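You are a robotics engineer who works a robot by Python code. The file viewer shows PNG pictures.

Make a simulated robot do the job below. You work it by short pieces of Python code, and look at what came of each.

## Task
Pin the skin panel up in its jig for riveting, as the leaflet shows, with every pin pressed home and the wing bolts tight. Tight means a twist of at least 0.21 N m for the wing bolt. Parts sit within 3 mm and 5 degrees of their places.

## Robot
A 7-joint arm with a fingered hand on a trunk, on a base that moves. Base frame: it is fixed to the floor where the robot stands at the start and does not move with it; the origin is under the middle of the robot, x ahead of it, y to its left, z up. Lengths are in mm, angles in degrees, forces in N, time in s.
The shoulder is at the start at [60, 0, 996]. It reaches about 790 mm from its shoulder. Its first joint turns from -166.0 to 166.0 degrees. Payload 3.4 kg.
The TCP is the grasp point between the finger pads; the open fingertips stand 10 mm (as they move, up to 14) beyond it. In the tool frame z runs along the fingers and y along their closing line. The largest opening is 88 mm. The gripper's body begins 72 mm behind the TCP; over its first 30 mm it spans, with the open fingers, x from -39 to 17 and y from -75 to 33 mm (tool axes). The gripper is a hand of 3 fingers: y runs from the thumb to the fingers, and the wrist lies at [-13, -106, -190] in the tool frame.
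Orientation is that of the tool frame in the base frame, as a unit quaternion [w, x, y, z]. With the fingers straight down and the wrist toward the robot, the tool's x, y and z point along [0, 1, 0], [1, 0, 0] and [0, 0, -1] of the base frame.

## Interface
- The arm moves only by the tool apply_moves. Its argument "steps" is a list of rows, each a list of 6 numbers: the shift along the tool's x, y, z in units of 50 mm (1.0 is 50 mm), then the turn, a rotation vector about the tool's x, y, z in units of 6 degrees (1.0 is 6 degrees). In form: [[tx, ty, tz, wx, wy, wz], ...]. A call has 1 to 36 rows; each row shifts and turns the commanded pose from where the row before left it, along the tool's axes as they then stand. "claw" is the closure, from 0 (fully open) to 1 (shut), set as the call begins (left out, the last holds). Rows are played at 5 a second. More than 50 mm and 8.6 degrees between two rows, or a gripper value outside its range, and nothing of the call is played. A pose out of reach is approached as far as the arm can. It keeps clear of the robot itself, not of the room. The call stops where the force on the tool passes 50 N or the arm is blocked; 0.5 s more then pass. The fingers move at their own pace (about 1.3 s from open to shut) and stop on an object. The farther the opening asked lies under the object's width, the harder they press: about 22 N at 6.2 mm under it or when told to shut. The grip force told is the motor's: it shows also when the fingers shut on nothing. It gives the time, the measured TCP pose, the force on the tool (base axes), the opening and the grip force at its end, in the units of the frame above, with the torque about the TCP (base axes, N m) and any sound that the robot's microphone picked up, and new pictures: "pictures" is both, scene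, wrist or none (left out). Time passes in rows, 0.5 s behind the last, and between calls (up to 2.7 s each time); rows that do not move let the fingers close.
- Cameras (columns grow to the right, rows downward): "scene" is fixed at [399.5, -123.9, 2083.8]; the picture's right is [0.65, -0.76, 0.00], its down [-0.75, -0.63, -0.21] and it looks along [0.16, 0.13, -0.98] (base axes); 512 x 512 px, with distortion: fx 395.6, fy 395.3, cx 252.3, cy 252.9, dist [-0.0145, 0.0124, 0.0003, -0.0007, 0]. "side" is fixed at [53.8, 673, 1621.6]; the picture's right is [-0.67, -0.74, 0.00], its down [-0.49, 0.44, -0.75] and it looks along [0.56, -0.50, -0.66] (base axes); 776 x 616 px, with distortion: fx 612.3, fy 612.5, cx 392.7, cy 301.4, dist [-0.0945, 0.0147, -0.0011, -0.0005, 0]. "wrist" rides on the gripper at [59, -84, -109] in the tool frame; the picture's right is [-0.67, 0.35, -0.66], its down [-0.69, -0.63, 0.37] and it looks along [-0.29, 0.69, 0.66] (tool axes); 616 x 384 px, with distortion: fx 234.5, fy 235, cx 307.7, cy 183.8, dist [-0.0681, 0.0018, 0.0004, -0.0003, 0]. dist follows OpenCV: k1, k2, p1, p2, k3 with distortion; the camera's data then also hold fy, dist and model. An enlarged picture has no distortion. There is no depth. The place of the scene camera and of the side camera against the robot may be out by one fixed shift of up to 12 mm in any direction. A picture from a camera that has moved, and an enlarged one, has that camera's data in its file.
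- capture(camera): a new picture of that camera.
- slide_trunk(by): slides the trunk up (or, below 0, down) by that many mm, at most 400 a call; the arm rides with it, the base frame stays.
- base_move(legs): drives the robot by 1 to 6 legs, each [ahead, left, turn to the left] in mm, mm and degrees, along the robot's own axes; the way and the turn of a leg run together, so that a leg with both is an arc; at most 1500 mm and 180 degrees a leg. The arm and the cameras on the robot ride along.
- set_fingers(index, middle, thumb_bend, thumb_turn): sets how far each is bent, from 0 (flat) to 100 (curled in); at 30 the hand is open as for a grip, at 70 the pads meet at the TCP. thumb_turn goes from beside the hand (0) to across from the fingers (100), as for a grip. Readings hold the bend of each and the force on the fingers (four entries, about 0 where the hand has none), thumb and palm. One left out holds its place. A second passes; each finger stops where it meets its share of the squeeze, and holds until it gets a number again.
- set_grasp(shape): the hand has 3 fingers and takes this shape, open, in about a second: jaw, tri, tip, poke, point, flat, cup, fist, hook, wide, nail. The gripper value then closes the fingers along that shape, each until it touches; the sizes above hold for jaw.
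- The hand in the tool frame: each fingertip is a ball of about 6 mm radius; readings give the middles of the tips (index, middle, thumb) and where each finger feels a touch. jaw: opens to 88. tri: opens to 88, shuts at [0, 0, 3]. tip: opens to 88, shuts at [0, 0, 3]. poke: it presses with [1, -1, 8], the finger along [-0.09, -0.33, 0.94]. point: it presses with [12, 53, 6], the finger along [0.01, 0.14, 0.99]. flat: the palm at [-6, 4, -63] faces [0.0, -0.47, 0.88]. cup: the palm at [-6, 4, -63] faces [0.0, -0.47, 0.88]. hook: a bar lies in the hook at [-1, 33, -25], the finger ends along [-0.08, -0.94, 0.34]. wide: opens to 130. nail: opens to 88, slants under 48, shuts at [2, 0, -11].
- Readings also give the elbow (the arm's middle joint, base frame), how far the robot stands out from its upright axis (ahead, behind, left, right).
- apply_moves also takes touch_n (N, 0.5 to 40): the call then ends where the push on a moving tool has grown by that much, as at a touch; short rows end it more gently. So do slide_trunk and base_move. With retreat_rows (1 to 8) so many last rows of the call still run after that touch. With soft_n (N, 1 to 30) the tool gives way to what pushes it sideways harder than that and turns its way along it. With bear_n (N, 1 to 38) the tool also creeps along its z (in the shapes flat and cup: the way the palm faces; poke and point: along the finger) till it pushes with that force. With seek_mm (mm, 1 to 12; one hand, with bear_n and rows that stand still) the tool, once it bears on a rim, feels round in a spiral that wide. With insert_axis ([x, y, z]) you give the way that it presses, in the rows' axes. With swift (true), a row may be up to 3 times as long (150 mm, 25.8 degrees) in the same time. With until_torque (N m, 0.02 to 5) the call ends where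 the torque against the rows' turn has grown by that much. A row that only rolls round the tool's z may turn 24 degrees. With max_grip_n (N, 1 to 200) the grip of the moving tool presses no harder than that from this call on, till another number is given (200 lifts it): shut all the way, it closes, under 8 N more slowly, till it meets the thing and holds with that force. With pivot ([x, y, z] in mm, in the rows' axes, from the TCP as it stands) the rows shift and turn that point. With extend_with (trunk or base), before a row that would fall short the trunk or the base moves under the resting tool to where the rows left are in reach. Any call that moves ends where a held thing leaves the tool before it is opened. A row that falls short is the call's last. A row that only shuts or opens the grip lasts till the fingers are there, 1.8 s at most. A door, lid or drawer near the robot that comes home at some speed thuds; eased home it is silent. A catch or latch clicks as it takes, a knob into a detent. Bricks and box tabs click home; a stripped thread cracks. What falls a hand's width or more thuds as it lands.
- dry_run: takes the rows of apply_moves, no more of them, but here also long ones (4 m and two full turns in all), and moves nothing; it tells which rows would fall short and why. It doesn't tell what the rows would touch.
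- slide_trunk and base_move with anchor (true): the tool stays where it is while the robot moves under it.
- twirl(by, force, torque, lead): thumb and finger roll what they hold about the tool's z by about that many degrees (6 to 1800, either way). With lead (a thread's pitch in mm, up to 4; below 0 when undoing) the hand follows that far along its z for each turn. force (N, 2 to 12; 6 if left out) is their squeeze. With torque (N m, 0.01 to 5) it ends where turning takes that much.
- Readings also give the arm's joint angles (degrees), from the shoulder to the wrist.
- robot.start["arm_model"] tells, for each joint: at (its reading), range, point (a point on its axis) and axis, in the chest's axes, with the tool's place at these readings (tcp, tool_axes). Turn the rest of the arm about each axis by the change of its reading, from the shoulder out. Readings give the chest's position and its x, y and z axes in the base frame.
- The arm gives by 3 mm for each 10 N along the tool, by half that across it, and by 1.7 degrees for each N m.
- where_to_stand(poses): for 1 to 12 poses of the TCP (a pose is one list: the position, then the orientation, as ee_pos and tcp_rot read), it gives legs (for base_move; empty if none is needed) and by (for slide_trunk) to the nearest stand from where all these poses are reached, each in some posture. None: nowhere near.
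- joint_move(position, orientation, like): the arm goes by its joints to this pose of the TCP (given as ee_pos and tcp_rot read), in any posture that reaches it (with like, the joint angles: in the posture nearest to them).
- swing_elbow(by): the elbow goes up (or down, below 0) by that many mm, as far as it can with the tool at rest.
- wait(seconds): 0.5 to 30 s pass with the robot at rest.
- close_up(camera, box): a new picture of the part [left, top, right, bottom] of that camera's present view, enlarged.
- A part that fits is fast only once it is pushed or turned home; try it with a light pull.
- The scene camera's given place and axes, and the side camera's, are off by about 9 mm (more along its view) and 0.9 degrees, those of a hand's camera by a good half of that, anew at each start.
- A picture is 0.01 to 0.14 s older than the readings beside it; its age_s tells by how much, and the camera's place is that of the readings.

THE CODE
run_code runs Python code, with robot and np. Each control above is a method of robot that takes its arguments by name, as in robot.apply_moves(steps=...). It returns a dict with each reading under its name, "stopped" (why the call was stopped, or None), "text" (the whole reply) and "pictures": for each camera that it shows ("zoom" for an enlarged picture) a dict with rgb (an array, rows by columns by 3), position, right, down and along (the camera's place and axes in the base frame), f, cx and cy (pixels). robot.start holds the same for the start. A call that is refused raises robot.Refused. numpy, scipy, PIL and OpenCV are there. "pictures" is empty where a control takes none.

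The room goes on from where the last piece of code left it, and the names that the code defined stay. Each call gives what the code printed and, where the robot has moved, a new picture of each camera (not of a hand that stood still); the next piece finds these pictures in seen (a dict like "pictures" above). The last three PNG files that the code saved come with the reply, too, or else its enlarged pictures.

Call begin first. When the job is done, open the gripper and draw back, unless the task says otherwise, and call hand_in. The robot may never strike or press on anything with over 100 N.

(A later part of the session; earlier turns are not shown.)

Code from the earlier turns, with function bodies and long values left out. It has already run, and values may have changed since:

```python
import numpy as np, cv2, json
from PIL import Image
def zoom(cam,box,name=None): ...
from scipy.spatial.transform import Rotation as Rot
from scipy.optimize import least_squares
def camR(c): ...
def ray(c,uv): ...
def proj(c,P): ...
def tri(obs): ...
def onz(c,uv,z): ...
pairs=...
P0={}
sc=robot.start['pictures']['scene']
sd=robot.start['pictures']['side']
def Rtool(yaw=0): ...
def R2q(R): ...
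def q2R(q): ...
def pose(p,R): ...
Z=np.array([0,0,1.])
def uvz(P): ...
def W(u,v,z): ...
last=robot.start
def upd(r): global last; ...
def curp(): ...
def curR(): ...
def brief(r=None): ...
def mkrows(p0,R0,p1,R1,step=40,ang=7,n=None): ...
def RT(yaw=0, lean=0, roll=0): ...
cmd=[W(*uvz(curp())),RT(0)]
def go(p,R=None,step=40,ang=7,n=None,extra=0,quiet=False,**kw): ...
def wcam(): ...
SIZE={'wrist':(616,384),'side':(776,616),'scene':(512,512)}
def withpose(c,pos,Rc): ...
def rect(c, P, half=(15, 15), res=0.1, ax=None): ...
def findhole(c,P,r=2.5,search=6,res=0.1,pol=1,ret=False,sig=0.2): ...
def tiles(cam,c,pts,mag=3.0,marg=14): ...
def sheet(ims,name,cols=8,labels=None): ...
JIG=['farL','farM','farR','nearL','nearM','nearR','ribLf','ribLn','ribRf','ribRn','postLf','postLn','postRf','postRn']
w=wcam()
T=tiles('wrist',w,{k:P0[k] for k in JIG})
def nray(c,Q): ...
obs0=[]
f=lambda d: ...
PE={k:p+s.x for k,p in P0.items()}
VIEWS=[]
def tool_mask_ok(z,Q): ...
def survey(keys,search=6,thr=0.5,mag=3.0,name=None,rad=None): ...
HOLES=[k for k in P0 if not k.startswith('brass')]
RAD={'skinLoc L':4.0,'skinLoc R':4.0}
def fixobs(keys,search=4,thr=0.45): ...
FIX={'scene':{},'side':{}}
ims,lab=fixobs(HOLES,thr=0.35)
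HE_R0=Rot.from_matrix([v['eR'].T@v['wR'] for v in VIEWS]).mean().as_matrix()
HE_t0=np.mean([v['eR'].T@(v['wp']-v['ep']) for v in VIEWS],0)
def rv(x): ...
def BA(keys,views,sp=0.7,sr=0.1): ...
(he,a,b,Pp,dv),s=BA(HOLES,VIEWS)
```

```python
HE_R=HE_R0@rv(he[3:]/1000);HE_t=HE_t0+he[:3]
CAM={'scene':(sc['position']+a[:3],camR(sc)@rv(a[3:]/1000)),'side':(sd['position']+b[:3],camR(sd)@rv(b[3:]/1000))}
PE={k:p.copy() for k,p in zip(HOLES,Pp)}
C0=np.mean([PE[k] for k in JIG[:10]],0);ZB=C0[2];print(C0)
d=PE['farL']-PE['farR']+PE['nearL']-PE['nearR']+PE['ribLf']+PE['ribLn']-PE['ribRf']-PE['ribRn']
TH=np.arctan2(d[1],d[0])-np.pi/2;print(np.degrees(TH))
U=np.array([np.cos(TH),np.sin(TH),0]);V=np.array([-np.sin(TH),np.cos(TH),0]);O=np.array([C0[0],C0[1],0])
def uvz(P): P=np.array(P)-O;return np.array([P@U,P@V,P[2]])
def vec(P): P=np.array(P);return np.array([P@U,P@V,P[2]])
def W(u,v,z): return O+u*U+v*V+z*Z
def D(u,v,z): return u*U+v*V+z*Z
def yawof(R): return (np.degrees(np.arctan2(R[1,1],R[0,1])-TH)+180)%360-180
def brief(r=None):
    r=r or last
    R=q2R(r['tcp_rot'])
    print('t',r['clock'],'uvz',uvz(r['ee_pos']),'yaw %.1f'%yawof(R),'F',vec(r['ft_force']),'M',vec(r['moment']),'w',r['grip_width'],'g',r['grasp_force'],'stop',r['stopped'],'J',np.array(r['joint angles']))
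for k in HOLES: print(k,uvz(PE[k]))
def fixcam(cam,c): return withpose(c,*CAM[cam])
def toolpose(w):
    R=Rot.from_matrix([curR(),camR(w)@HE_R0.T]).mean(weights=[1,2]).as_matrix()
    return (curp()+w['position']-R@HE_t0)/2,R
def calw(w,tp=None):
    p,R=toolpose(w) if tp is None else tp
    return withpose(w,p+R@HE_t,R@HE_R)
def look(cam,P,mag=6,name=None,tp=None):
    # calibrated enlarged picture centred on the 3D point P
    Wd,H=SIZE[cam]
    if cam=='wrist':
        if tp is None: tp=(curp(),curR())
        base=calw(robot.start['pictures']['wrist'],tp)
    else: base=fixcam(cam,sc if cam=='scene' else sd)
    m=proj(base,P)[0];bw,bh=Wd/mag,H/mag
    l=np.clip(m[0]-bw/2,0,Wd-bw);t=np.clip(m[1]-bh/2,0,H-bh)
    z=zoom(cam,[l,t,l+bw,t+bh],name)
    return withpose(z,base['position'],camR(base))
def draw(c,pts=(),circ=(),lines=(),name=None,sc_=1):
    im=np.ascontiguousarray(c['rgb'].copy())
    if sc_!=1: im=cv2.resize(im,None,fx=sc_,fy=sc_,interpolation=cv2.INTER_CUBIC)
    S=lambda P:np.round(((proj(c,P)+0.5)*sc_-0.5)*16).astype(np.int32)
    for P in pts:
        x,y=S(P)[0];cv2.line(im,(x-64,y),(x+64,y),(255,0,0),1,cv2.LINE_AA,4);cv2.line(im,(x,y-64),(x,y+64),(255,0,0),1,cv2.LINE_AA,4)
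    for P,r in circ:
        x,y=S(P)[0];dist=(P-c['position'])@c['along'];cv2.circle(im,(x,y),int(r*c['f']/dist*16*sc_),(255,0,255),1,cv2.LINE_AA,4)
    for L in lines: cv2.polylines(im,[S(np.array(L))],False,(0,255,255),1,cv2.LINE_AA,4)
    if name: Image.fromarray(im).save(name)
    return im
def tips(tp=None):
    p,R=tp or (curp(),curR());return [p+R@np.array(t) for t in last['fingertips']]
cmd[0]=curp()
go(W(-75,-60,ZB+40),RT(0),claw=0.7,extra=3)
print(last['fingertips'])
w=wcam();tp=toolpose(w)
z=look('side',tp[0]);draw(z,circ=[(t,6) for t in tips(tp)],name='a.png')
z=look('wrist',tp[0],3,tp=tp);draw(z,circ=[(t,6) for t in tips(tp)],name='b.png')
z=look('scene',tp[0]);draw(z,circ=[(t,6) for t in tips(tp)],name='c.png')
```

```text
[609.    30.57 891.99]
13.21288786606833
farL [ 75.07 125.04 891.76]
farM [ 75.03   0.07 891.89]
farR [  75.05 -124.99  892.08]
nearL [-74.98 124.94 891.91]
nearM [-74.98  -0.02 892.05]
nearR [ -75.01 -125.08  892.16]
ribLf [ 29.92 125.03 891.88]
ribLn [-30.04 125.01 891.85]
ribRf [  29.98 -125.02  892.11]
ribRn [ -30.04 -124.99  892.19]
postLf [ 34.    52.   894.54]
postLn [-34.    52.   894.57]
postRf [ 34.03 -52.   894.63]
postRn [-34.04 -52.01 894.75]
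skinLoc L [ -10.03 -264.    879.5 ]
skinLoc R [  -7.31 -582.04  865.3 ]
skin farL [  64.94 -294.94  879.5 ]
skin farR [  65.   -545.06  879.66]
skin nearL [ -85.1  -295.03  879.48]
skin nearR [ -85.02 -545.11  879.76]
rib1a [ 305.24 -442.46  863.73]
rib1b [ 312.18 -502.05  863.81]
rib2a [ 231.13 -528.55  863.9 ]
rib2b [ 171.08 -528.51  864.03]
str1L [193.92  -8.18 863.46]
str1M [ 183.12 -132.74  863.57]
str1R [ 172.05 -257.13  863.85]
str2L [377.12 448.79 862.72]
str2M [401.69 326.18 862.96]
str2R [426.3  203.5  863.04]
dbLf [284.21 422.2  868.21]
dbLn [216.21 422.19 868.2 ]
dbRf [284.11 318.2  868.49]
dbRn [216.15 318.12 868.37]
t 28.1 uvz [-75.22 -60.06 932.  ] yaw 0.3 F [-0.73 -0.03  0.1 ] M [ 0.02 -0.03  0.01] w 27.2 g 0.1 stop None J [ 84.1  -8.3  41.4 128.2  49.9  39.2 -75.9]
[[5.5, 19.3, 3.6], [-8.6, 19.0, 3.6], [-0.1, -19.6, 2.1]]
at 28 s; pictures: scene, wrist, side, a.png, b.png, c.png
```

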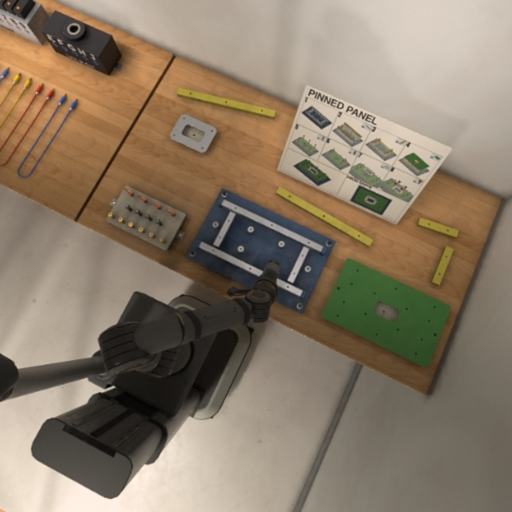

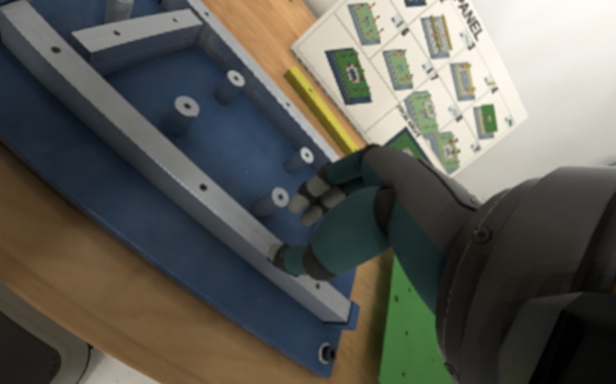

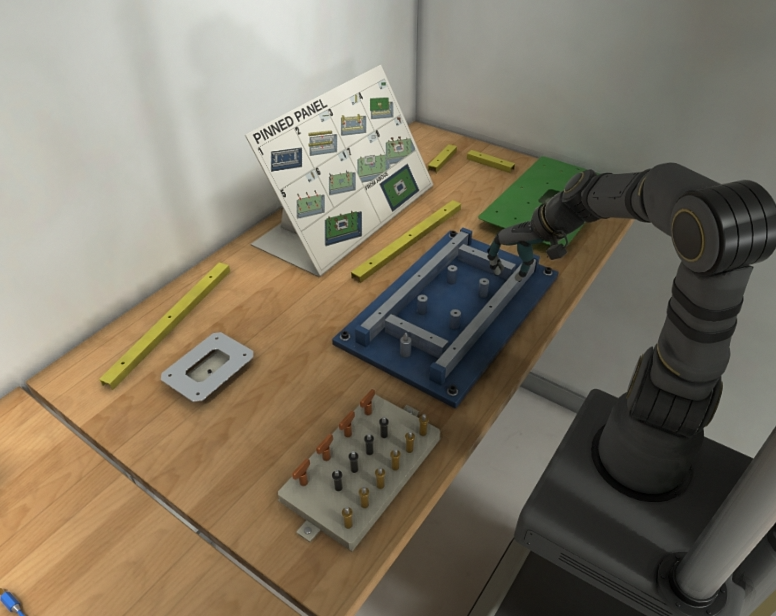

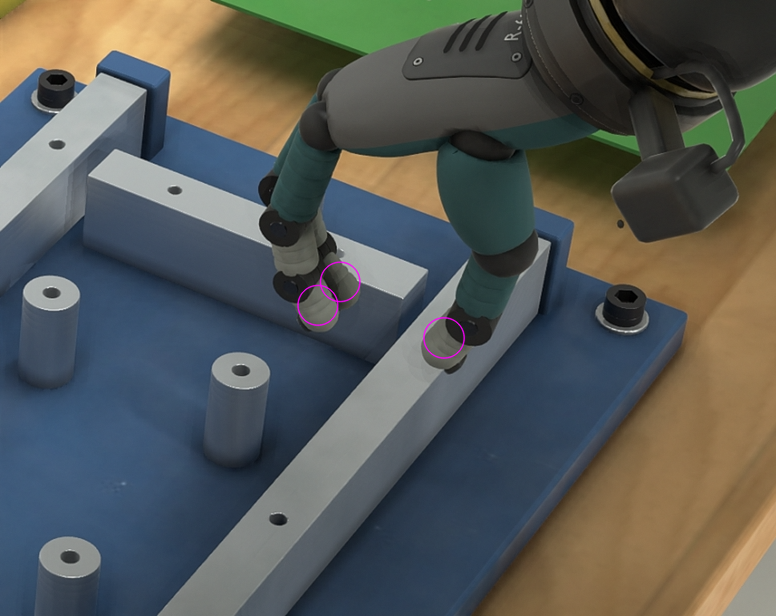

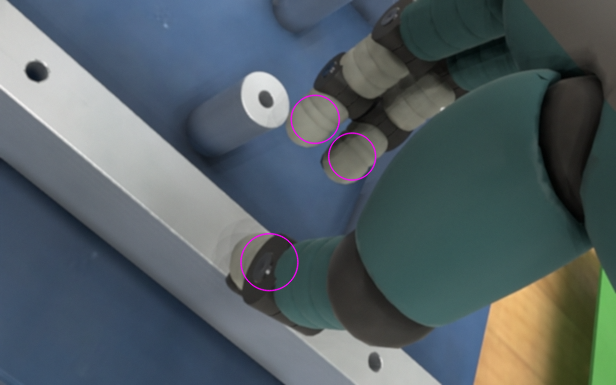

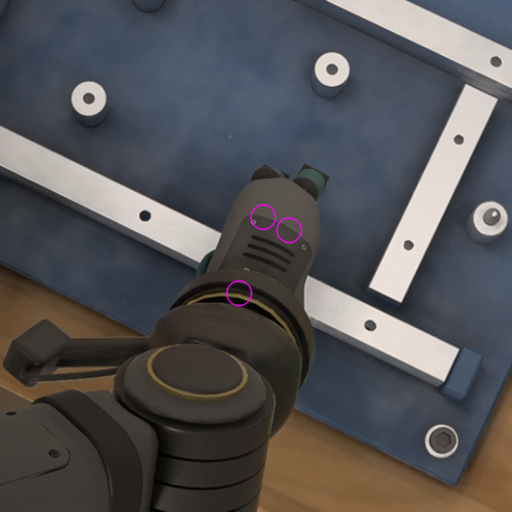

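```python
go(W(-75,-60,ZB+22),RT(0),claw=1.0,extra=4)
print(last['fingertips'])
r=go(W(-75,-60,ZB-2),step=1,touch_n=2)
print(r['text'])
r=upd(robot.wait(seconds=1));brief()
w=wcam();tp=toolpose(w);print(uvz(tp[0]),[uvz(t) for t in tips(tp)])
z=look('side',tp[0]);draw(z,circ=[(t,6) for t in tips(tp)],name='a.png')
z=look('wrist',tp[0],3,tp=tp);draw(z,circ=[(t,6) for t in tips(tp)],name='b.png')
```

```text
t 29.8 uvz [-75.38 -60.33 913.  ] yaw 0.2 F [ 1.19 -0.18 -0.3 ] M [ 0.03 -0.03 -0.01] w 0.0 g 22.2 stop None J [ 83.3  -5.4  41.4 129.7  51.   35.4 -78.6]
[[5.1, -0.3, 2.9], [-7.9, 1.6, 2.9], [-2.3, -1.2, 2.2]]
t 32.6 uvz [-74.11 -61.46 905.1 ] yaw 0.2 F [ 0.25 -0.68  0.7 ] M [ 0.01 -0.    0.  ] w 0.0 g 21.6 stop stopped in row 12: the force on the tool changed by as much as was asked; the commanded pose now lies on the row's line, as far along as the tool got J [ 82.9  -3.8  41.4 130.4  51.6  33.5 -80.1]
clock: 32.6
ee_pos: [550.9, -46.2, 905.1]
tcp_rot: [0.0, 0.62, 0.785, 0.002]
ft_force: [0.4, -0.6, 0.7]
moment: [0.01, 0.0, 0.0]
grip_width: 0.0
grasp_force: 21.6
shape: jaw
bend: [72.0, 71.0, 70.0, 100.0]
finger forces: [0.0, 0.1, 0.1, 0.0, 0.1, 0.0]
fingertips: [[6.2, -2.9, 1.3], [-9.1, 2.0, 2.7], [-1.1, 2.1, 0.3]]
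joint angles: [82.9, -3.8, 41.4, 130.4, 51.6, 33.5, -80.1]
elbow: [220.2, 47.2, 1257.1]
joints allow a turn about the tool's z of: [200.0, -180.0]
trunk travel left (down, up): [-468.0, 122.0]
robot x, y, heading: [137.4, 34.2, 13.7]
stands out: [421.0, 265.0, 279.0, 277.0]
chest position: [134.8, 33.2, 994.9]
chest axes: [[0.9713, 0.238, 0.0006], [-0.238, 0.9713, -0.0003], [-0.0006, 0.0001, 1.0]]
stopped in row 12: the force on the tool changed by as much as was asked; the commanded pose now lies on the row's line, as far along as the tool got
t 33.6 uvz [-74.04 -61.16 905.3 ] yaw 0.3 F [-0.63 -0.06  1.4 ] M [-0.01  0.02  0.02] w 0.0 g 21.8 stop None J [ 82.9  -3.9  41.4 130.4  51.6  33.6 -80. ]
[-73.97 -60.82 905.31] [array([-76.78, -57.13, 904.41]), array([-72.54, -66.81, 902.01]), array([-71.86, -61.91, 905.01])]
at 34 s; pictures: scene, wrist, side, a.png, b.png
```

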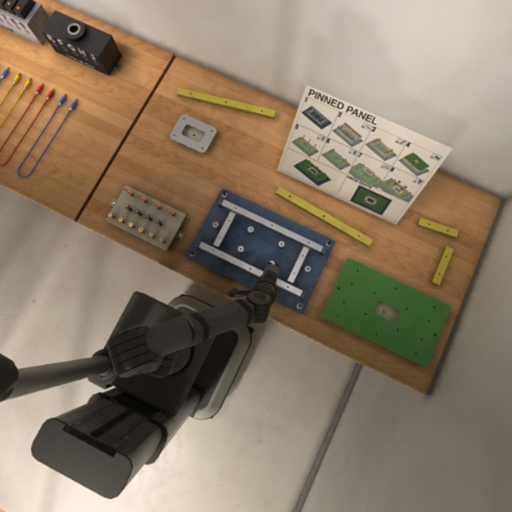

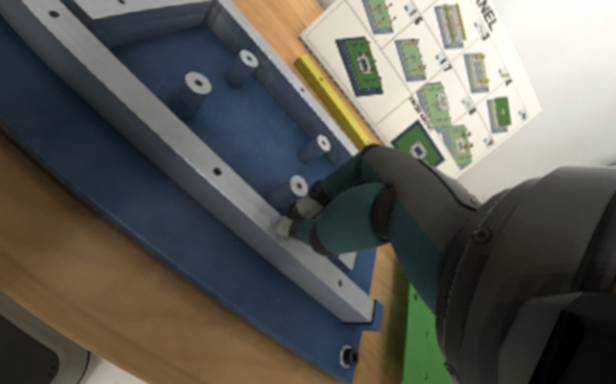

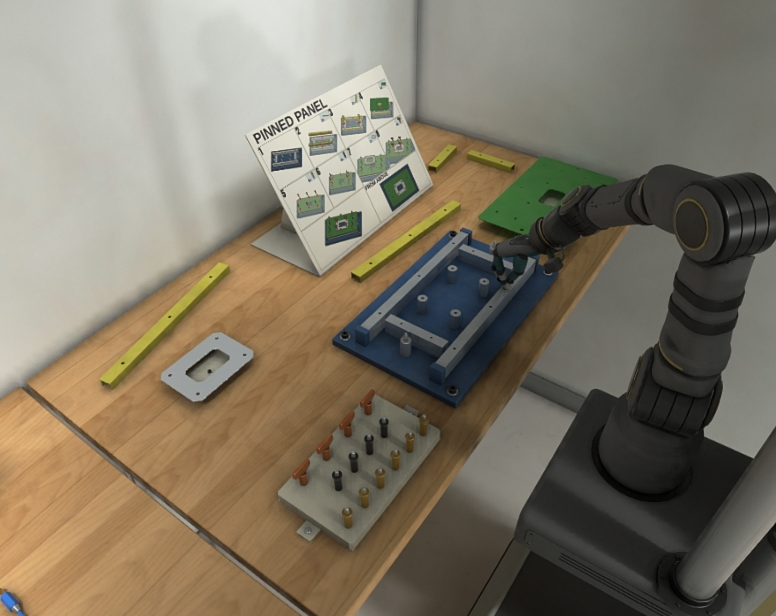

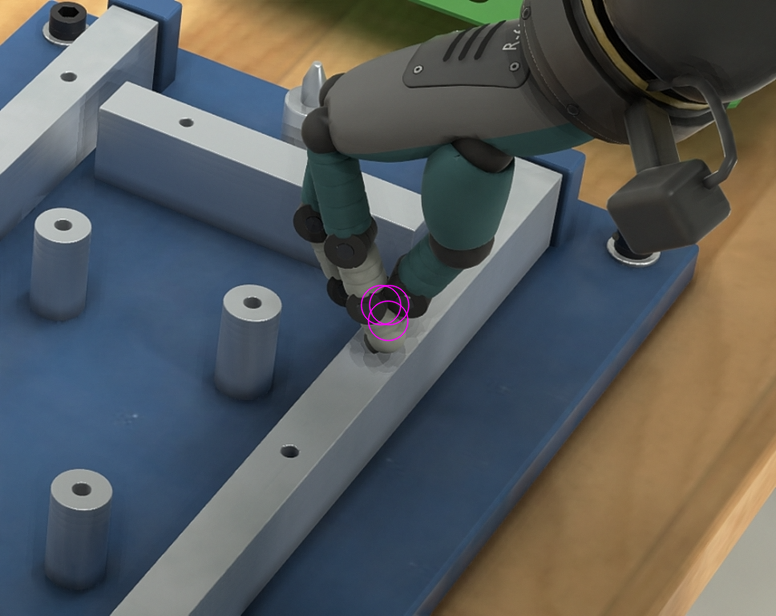

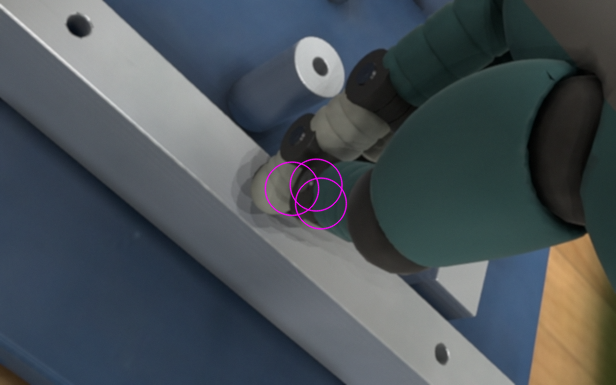

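```python
go(curp()+D(0,0,15),RT(0))
go(W(-94,-60,ZB+20),RT(0),claw=0.7,extra=5)
print(last['fingertips'])
r=go(W(-94,-60,ZB+2),step=0.6,touch_n=1.5)
r=upd(robot.wait(seconds=1));brief();print(last['finger forces'])
w=wcam();tp=toolpose(w);print(uvz(tp[0]),[uvz(t) for t in tips(tp)])
z=look('side',tp[0]);draw(z,circ=[(t,6) for t in tips(tp)],name='a.png')
z=look('wrist',tp[0],3,tp=tp);draw(z,circ=[(t,6) for t in tips(tp)],name='b.png')
v=survey(JIG,search=8,rad=RAD);print(v['lab'])
```

```text
t 34.4 uvz [-74.31 -61.   920.1 ] yaw -0.1 F [-1.06 -0.57  0.1 ] M [ 0.02 -0.03  0.01] w 0.0 g 22.0 stop None J [ 82.9  -6.6  40.9 129.3  50.   36.4 -76.8]
t 35.6 uvz [-94.71 -59.08 911.4 ] yaw -0.1 F [ 0.15 -0.24 -0.9 ] M [-0.   -0.02  0.  ] w 27.3 g 0.0 stop None J [ 82.6  -9.4  37.9 133.5  54.3  37.7 -82.9]
[[5.3, 19.6, 2.6], [-8.8, 18.4, 2.4], [-0.3, -19.3, 2.8]]
t 39.0 uvz [-93.93 -59.68 905.2 ] yaw -0.1 F [ 0.2  -0.46  0.7 ] M [ 0.02 -0.   -0.03] w 27.4 g 0.0 stop stopped in row 14: the force on the tool changed by as much as was asked; the commanded pose now lies on the row's line, as far along as the tool got J [ 82.3  -8.2  37.7 134.   54.9  36.4 -84.2]
t 40.0 uvz [-93.42 -59.7  904.9 ] yaw -0.1 F [-0.09 -0.39  0.9 ] M [ 0.04 -0.01 -0.01] w 26.3 g 0.0 stop None J [ 82.2  -8.3  37.8 134.1  55.   36.4 -84. ]
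[1.4, 0.0, 0.0, 0.0, 0.0, 0.0]
[-94.07 -59.54 904.74] [array([-76.16, -54.48, 901.6 ]), array([-75.68, -68.38, 902.35]), array([-113.37,  -59.82,  901.97])]
['nearM 0.88']
at 40 s; pictures: scene, wrist, side, a.png, b.png
```

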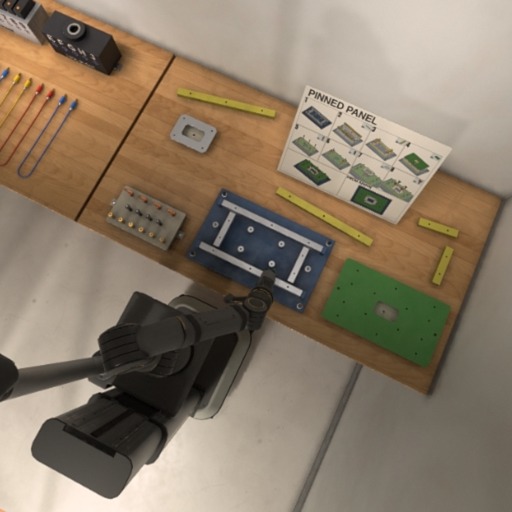

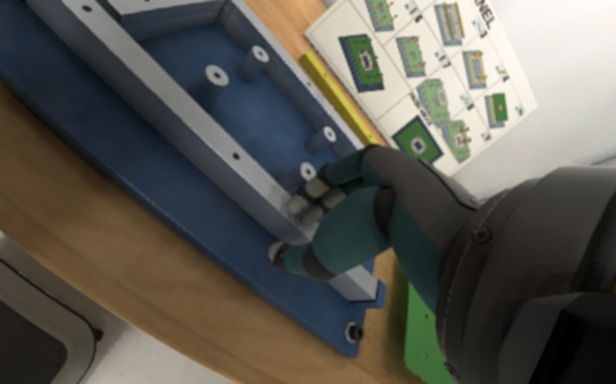

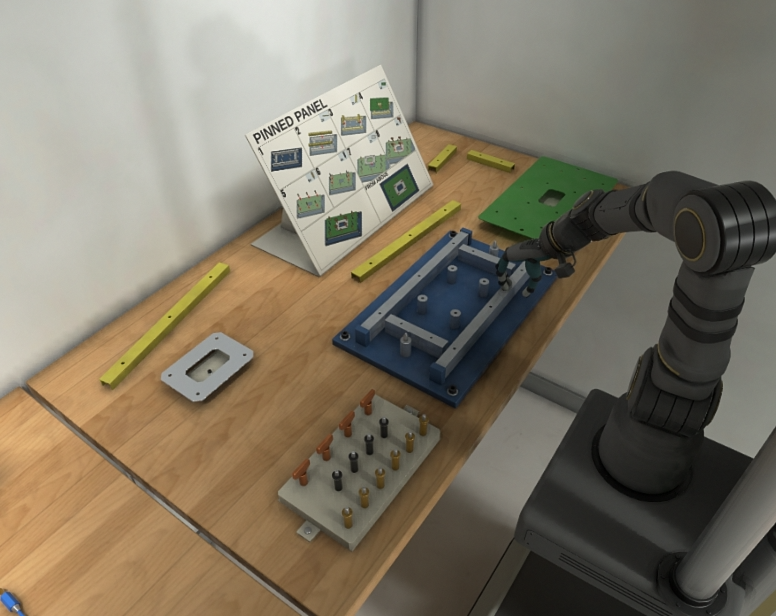

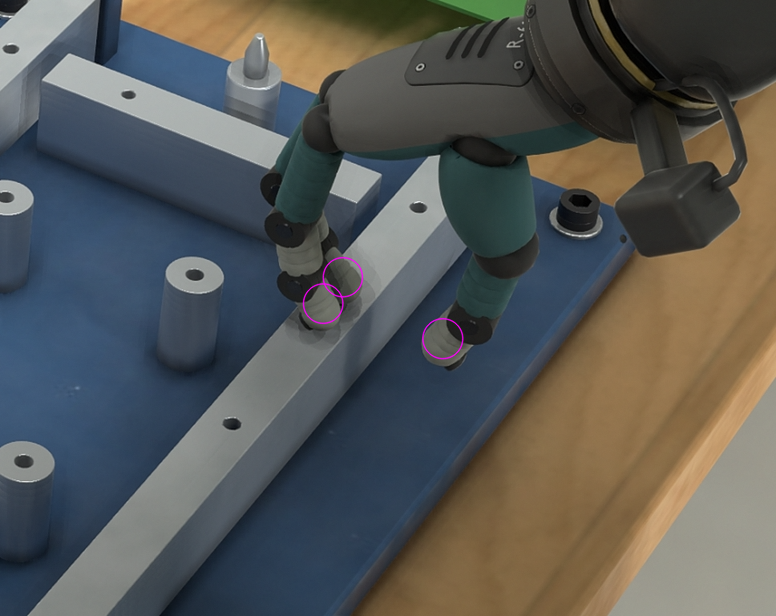

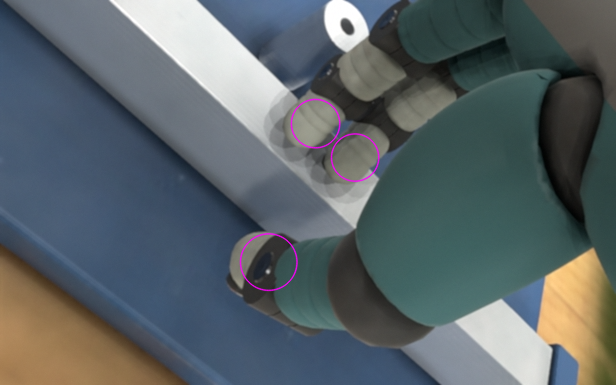

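```python
VIEWS.pop()
dz=3.3
HE_t=HE_t+np.array([0,0,dz]);ZB+=dz
for k in PE: PE[k]=PE[k]+dz*Z
for k in CAM: CAM[k]=(CAM[k][0]+dz*Z,CAM[k][1])
go(curp()+D(0,0,60),RT(0))
go(W(-200,-60,1100),RT(0))
def grid(cam,Pc,half,res=0.1,mag=6,g=10,c=None,scale=1):
    c=c or look(cam,Pc,mag)
    im,ok,back=rect(c,Pc,half,res);im=np.ascontiguousarray(im)
    u0,v0,_=uvz(Pc);H,Wd=im.shape[:2]
    ov=im.copy()
    for u in np.arange(np.ceil((u0-half[1])/g)*g,u0+half[1],g):
        y=int(round((u0-u)/res+H//2));cv2.line(ov,(0,y),(Wd,y),(255,0,0),1);cv2.putText(im,'%g'%u,(0,y-2),0,0.35,(255,255,0),1)
    for v in np.arange(np.ceil((v0-half[0])/g)*g,v0+half[0],g):
        x=int(round((v0-v)/res+Wd//2));cv2.line(ov,(x,0),(x,H),(255,0,0),1);cv2.putText(im,'%g'%v,(x+2,10),0,0.35,(255,255,0),1)
    return cv2.addWeighted(im,0.75,ov,0.25,0)
ims=[grid('side',W(70,150,ZB),(30,30),0.12),grid('side',W(70,-150,ZB),(30,30),0.12),grid('scene',W(70,150,ZB),(30,30),0.12),grid('scene',W(70,-150,ZB),(30,30),0.12)]
sheet(ims,'a.png',2)
ims=[grid('side',PE['str1L']+D(0,20,0),(30,30),0.12),grid('side',PE['str1R']-D(0,20,0),(30,30),0.12),grid('side',PE['rib2a'],(30,30),0.12),grid('side',PE['rib2b'],(30,30),0.12)]
sheet(ims,'b.png',2)
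look('side',PE['str1L']+D(0,40,0),8,'c.png');
```

```text
t 41.0 uvz [-94.18 -60.34 963.8 ] yaw -0.1 F [-0.37  0.19  0.2 ] M [-0.02  0.01  0.  ] w 26.8 g 0.1 stop None J [ 82.4 -15.7  35.1 127.8  49.2  47.8 -74.3]
t 42.5 uvz [-201.92  -59.39 1101.  ] yaw -0.1 F [ 0.69 -0.57 -0.2 ] M [ 0.01  0.02 -0.02] w 26.8 g 0.0 stop None J [ 86.5 -31.9  14.1 117.   42.9  83.3 -74.1]
at 43 s; pictures: scene, wrist, side, a.png, b.png, c.png
```

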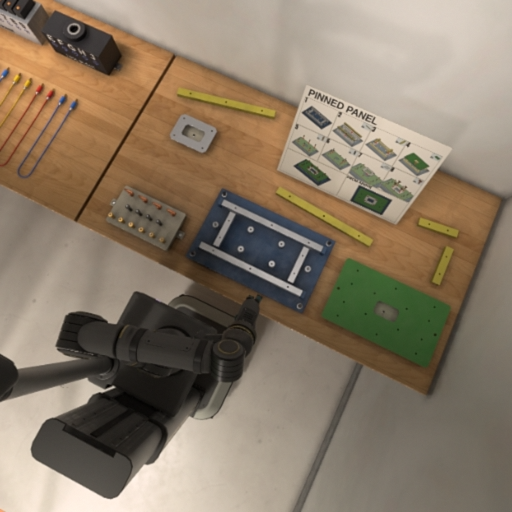

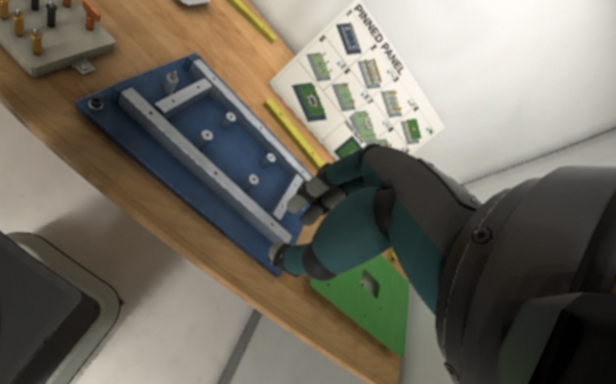

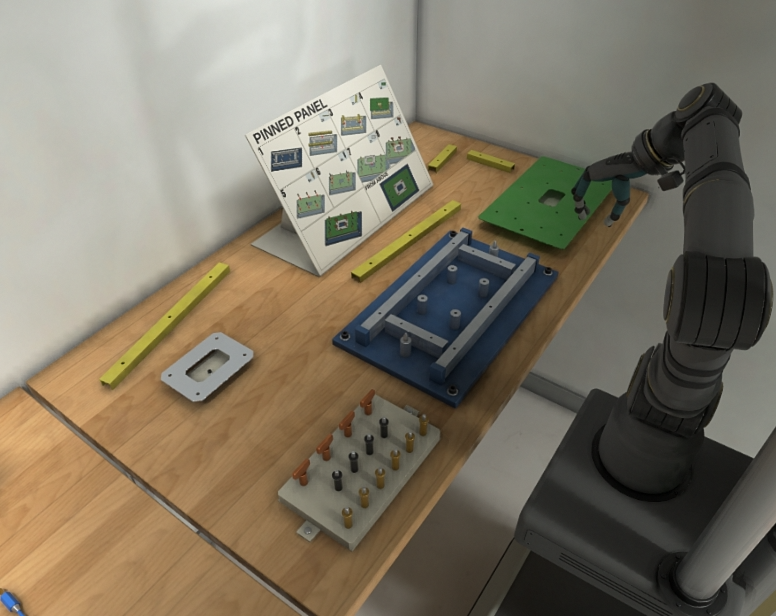

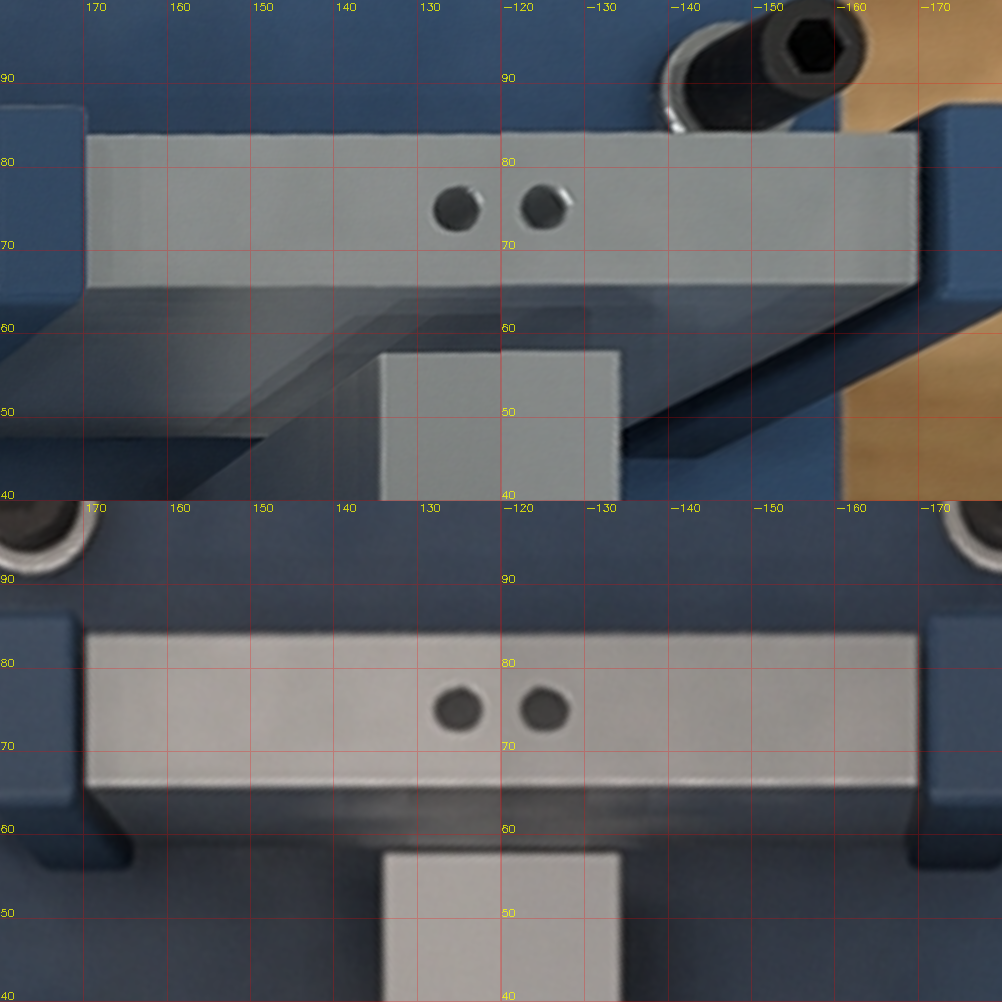

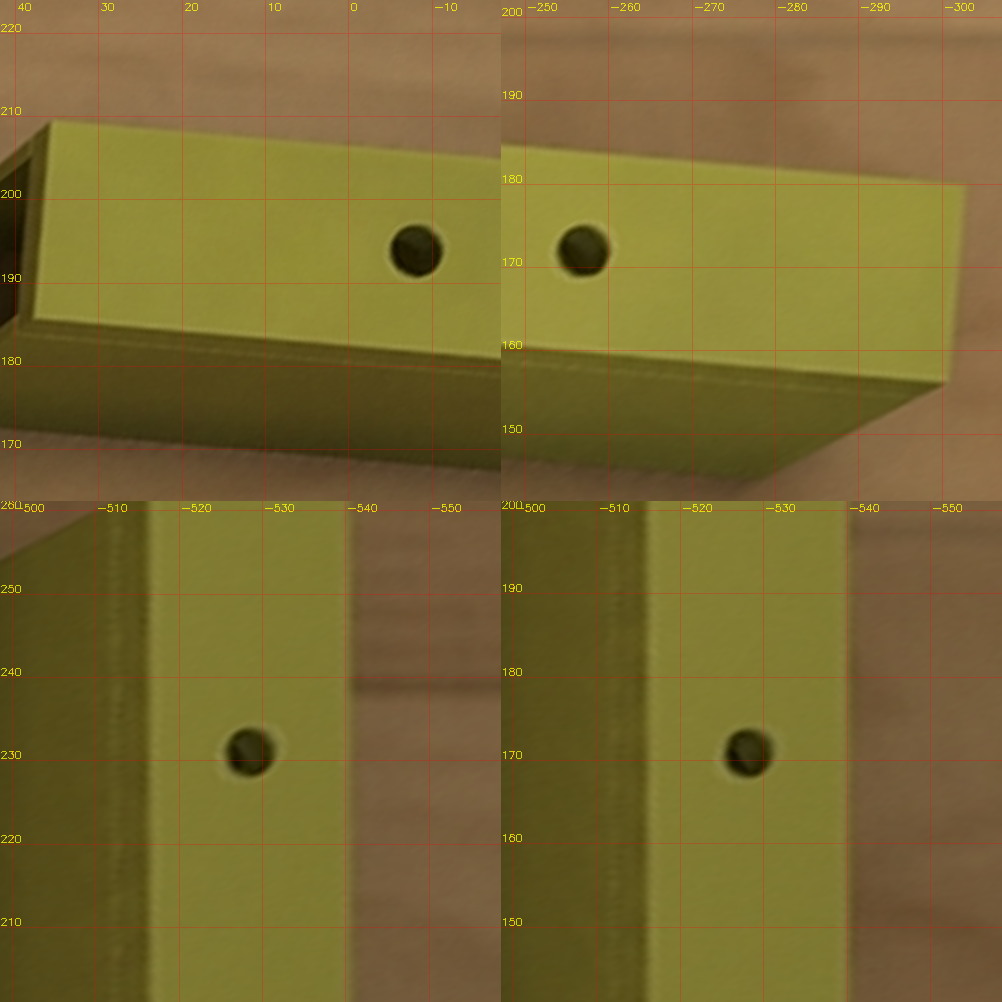

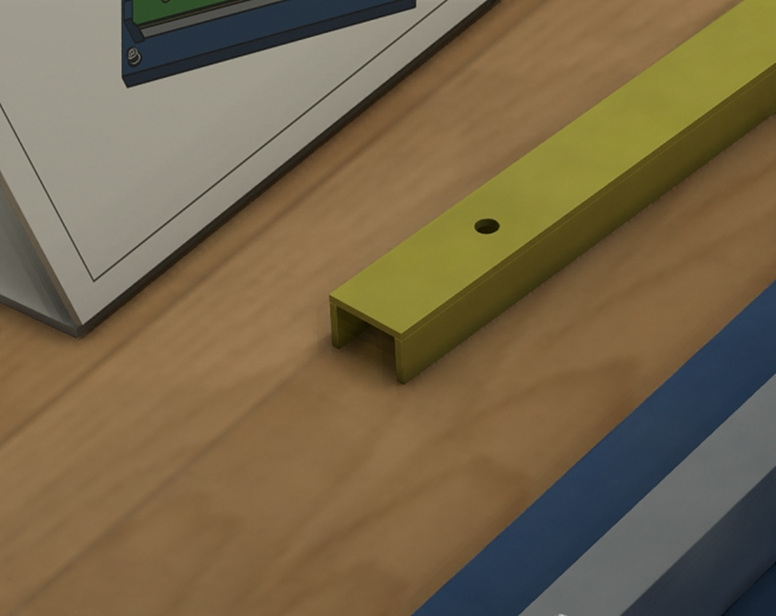

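```python
ZT=850.0
LM={k:W(*np.round(uvz(PE[k])[:2]),ZB+(2.6 if k.startswith('post') else 0)) for k in JIG}
LR={k:RAD[k] for k in JIG}
def basepos():
    x,y,h=last['robot x, y, heading'];p=uvz([x,y,0]);return p[0],p[1],h-np.degrees(TH)
def sync(tp=None):
    if tp is None: tp=toolpose(wcam())
    cmd[0],cmd[1]=tp[0].copy(),tp[1].copy();return tp
def base_to(u,v,h=0,**kw):
    u0,v0,h0=basepos();a=np.radians(h0);du,dv_=u-u0,v-v0
    leg=[du*np.cos(a)+dv_*np.sin(a),-du*np.sin(a)+dv_*np.cos(a),0]
    legs=[[float(x) for x in leg]]
    if abs(h-h0)>1: legs.append([0,0,float(h-h0)])
    r=upd(robot.base_move(legs=legs,**kw));print('base',np.round(basepos(),1),r['stopped']);sync();return r
def locate(keys=None,search=4,thr=0.55,name=None,mag=3.0,verbose=True,maxd=330):
    w=wcam();p0,R0=toolpose(w);c=calw(w,(p0,R0))
    keys=keys or list(LM)
    pts={k:LM[k] for k in keys if np.linalg.norm(LM[k]-c['position'])<maxd}
    ob=[];ims=[];lab=[]
    for z,ks in tiles('wrist',c,pts,mag):
        z=withpose(z,c['position'],camR(c))
        for k in ks:
            Q,s,v=findhole(z,LM[k],r=LR[k],search=search,ret=True)
            if s>thr: ob.append((k,nray(z,Q)));ims.append(v);lab.append(k+' %.2f'%s)
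    def res(x):
        R=rv(x[3:]/1000)@R0;p=p0+x[:3];Rc=R@HE_R;pc=p+R@HE_t;out=[]
        for k,n in ob:
            q=(LM[k]-pc)@Rc;out+=list((q[:2]/q[2]-n)*q[2]/(0.05+q[2]*0.0005))
        return np.array(out+list(x[:3]/1.0)+list(x[3:]/2.0))
    s=least_squares(res,np.zeros(6),loss='cauchy',f_scale=2)
    p=p0+s.x[:3];R=rv(s.x[3:]/1000)@R0
    if name and ims: sheet(ims,name,10,lab)
    if verbose: print('locate n',len(ob),'uvz',uvz(p),'yaw %.2f'%yawof(R),'corr',vec(s.x[:3]),s.x[3:],'maxres %.1f'%(np.abs(s.fun[:-6]).max() if ob else 0))
    return p,R
def meas3(P,r,search=5,tp=None,cams=('scene','side'),thr=0.5,ims=None):
    cs=[look(c,P,6 if c!='wrist' else 4,tp=tp) for c in cams]
    P=np.array(P,float)
    for it in range(2):
        ob=[];sc_=[];vs=[]
        for c in cs:
            Q,s,v=findhole(c,P,r=r,search=search,ret=True,sig=0.25);sc_.append(round(s,2));vs.append(v)
            if s>thr: ob.append((c,proj(c,Q)[0]));Q1=Q
        if len(ob)>=2: P,e=tri(ob)
        elif len(ob)==1: P,e=Q1,None
        else: e='none'
    if ims is not None: ims+=vs
    return P,e,sc_
print(basepos())
base_to(-435,-20)
def lineyaw(a,b):
    d=vec(a-b);return np.degrees(np.arctan2(d[1],d[0]))-90
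y1=lineyaw(PE['str1L'],PE['str1R']);print(y1)
m=uvz(PE['str1M'])
go(W(m[0]-60,m[1],980),RT(y1),claw=0.5)
go(W(m[0],m[1],900),RT(y1),extra=2)
tp=toolpose(wcam())
z=look('side',tp[0]);draw(z,circ=[(t,6) for t in tips(tp)],name='a.png')
z=look('wrist',PE['str1M'],2.5,tp=tp);draw(z,pts=[PE['str1M'],PE['str1L']],circ=[(t,6) for t in tips(tp)],name='b.png');
```

```text
(np.float64(-458.28368062793646), np.float64(111.32982103899391), np.float64(0.4871121339316691))
base [-433.7  -17.8    0.9] None
-5.021062439900135
t 46.4 uvz [ 122.4  -133.17  979.1 ] yaw -4.9 F [ 0.78 -0.18  0.2 ] M [ 0.02 -0.    0.02] w 43.4 g 0.0 stop None J [ 59.3  23.6  52.6  92.4 -21.3  37.    3.1]
t 47.5 uvz [ 184.59 -130.82  900.4 ] yaw -5.0 F [ 0.58 -0.14 -0.1 ] M [ 0.02  0.01 -0.01] w 43.4 g 0.1 stop None J [ 42.   39.9  39.5  81.5 -33.2  31.5  11. ]
at 47 s; pictures: scene, wrist, side, a.png, b.png
```

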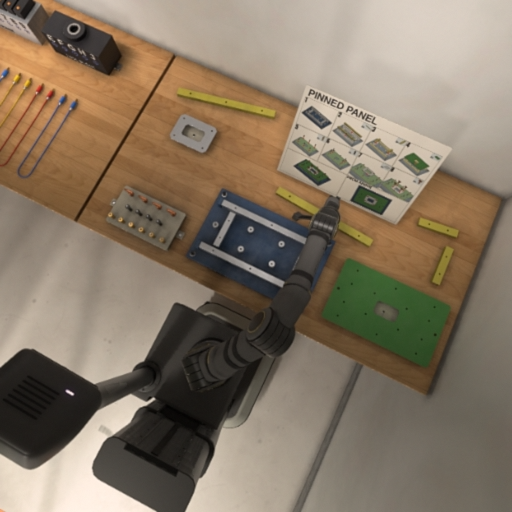

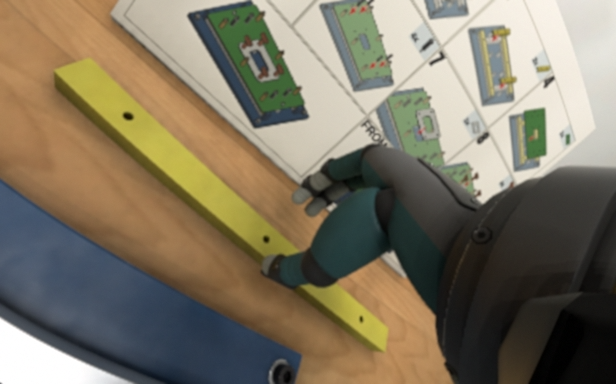

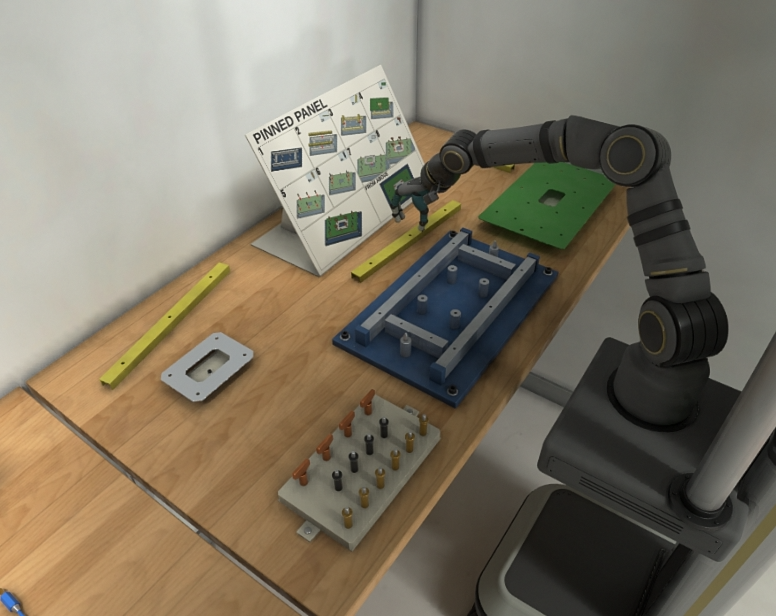

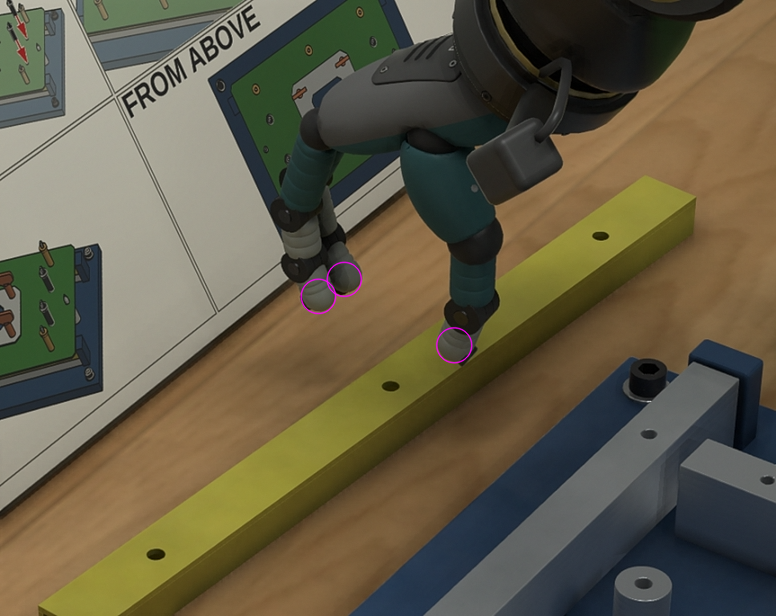

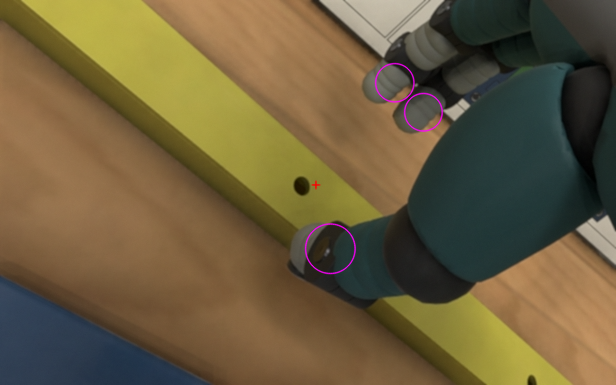

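```python
HE_t=HE_t-np.array([0,0,6.6]);print(HE_t)
for k in ['str1L','str1M','str1R']: LM[k]=PE[k];LR[k]=3.0
tp=locate(name='a.png')
z=look('wrist',PE['str1M'],2.5,tp=tp);draw(z,pts=[PE['str1M'],PE['str1L']],circ=[(t,6) for t in tips(tp)],name='b.png');
```

```text
[  61.46  -87.72 -121.1 ]
locate n 3 uvz [ 183.49 -132.46  899.63] yaw -5.00 corr [-0.46 -1.2  -0.04] [-0.01  0.04  0.66] maxres 0.5
at 47 s; pictures: a.png, b.png
```

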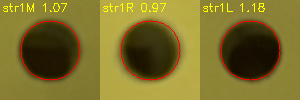

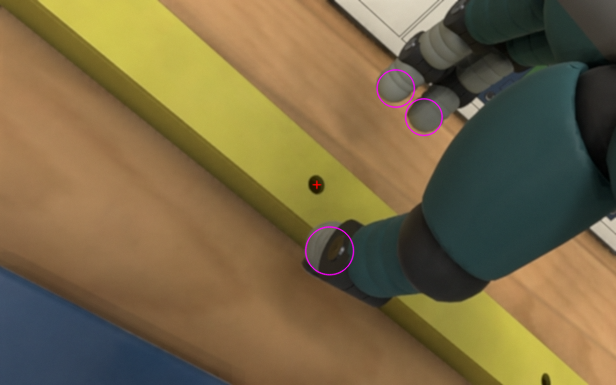

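```python
sync(tp)
for k in ['str1L','str1M','str1R']: LM.pop(k)
go(W(m[0],m[1]+1,862.5),RT(y1),step=5,touch_n=4)
r=go(cmd[0],n=1,extra=6,claw=0.82);print(r['fingertips'],r['finger forces'])
look('side',curp(),5,'a.png')
go(cmd[0]+D(0,0,20),step=5,extra=2)
print(last['fingertips'],last['finger forces'])
look('side',curp(),4,'b.png');
```

```text
t 49.6 uvz [ 183.64 -130.91  861.7 ] yaw -5.0 F [-0.05  0.22 -0.2 ] M [-0.01 -0.03  0.02] w 43.4 g 0.0 stop None J [ 39.7  42.3  35.6  83.8 -35.4  25.9  13.4]
t 51.8 uvz [ 183.74 -130.93  861.5 ] yaw -5.0 F [0.82 0.01 0.5 ] M [-0.02 -0.06 -0.02] w 20.2 g 15.6 stop None J [ 39.7  42.3  35.5  83.9 -35.4  25.8  13.5]
[[4.7, 16.2, 3.3], [-8.4, 15.6, 3.4], [0.3, -14.5, 1.7]] [9.6, 4.0, 0.0, 0.1, 13.8, 0.0]
t 53.3 uvz [ 184.11 -131.12  882.8 ] yaw -5.0 F [ 0.41  0.42 -1.4 ] M [ 0.02  0.01 -0.01] w 20.6 g 17.0 stop None J [ 40.8  40.8  37.3  82.8 -33.8  28.5  11.9]
[[4.7, 16.2, 3.3], [-8.4, 15.6, 3.4], [0.3, -14.5, 1.7]] [10.2, 4.3, 0.1, 0.0, 14.6, 0.0]
at 53 s; pictures: scene, wrist, side, a.png, b.png
```

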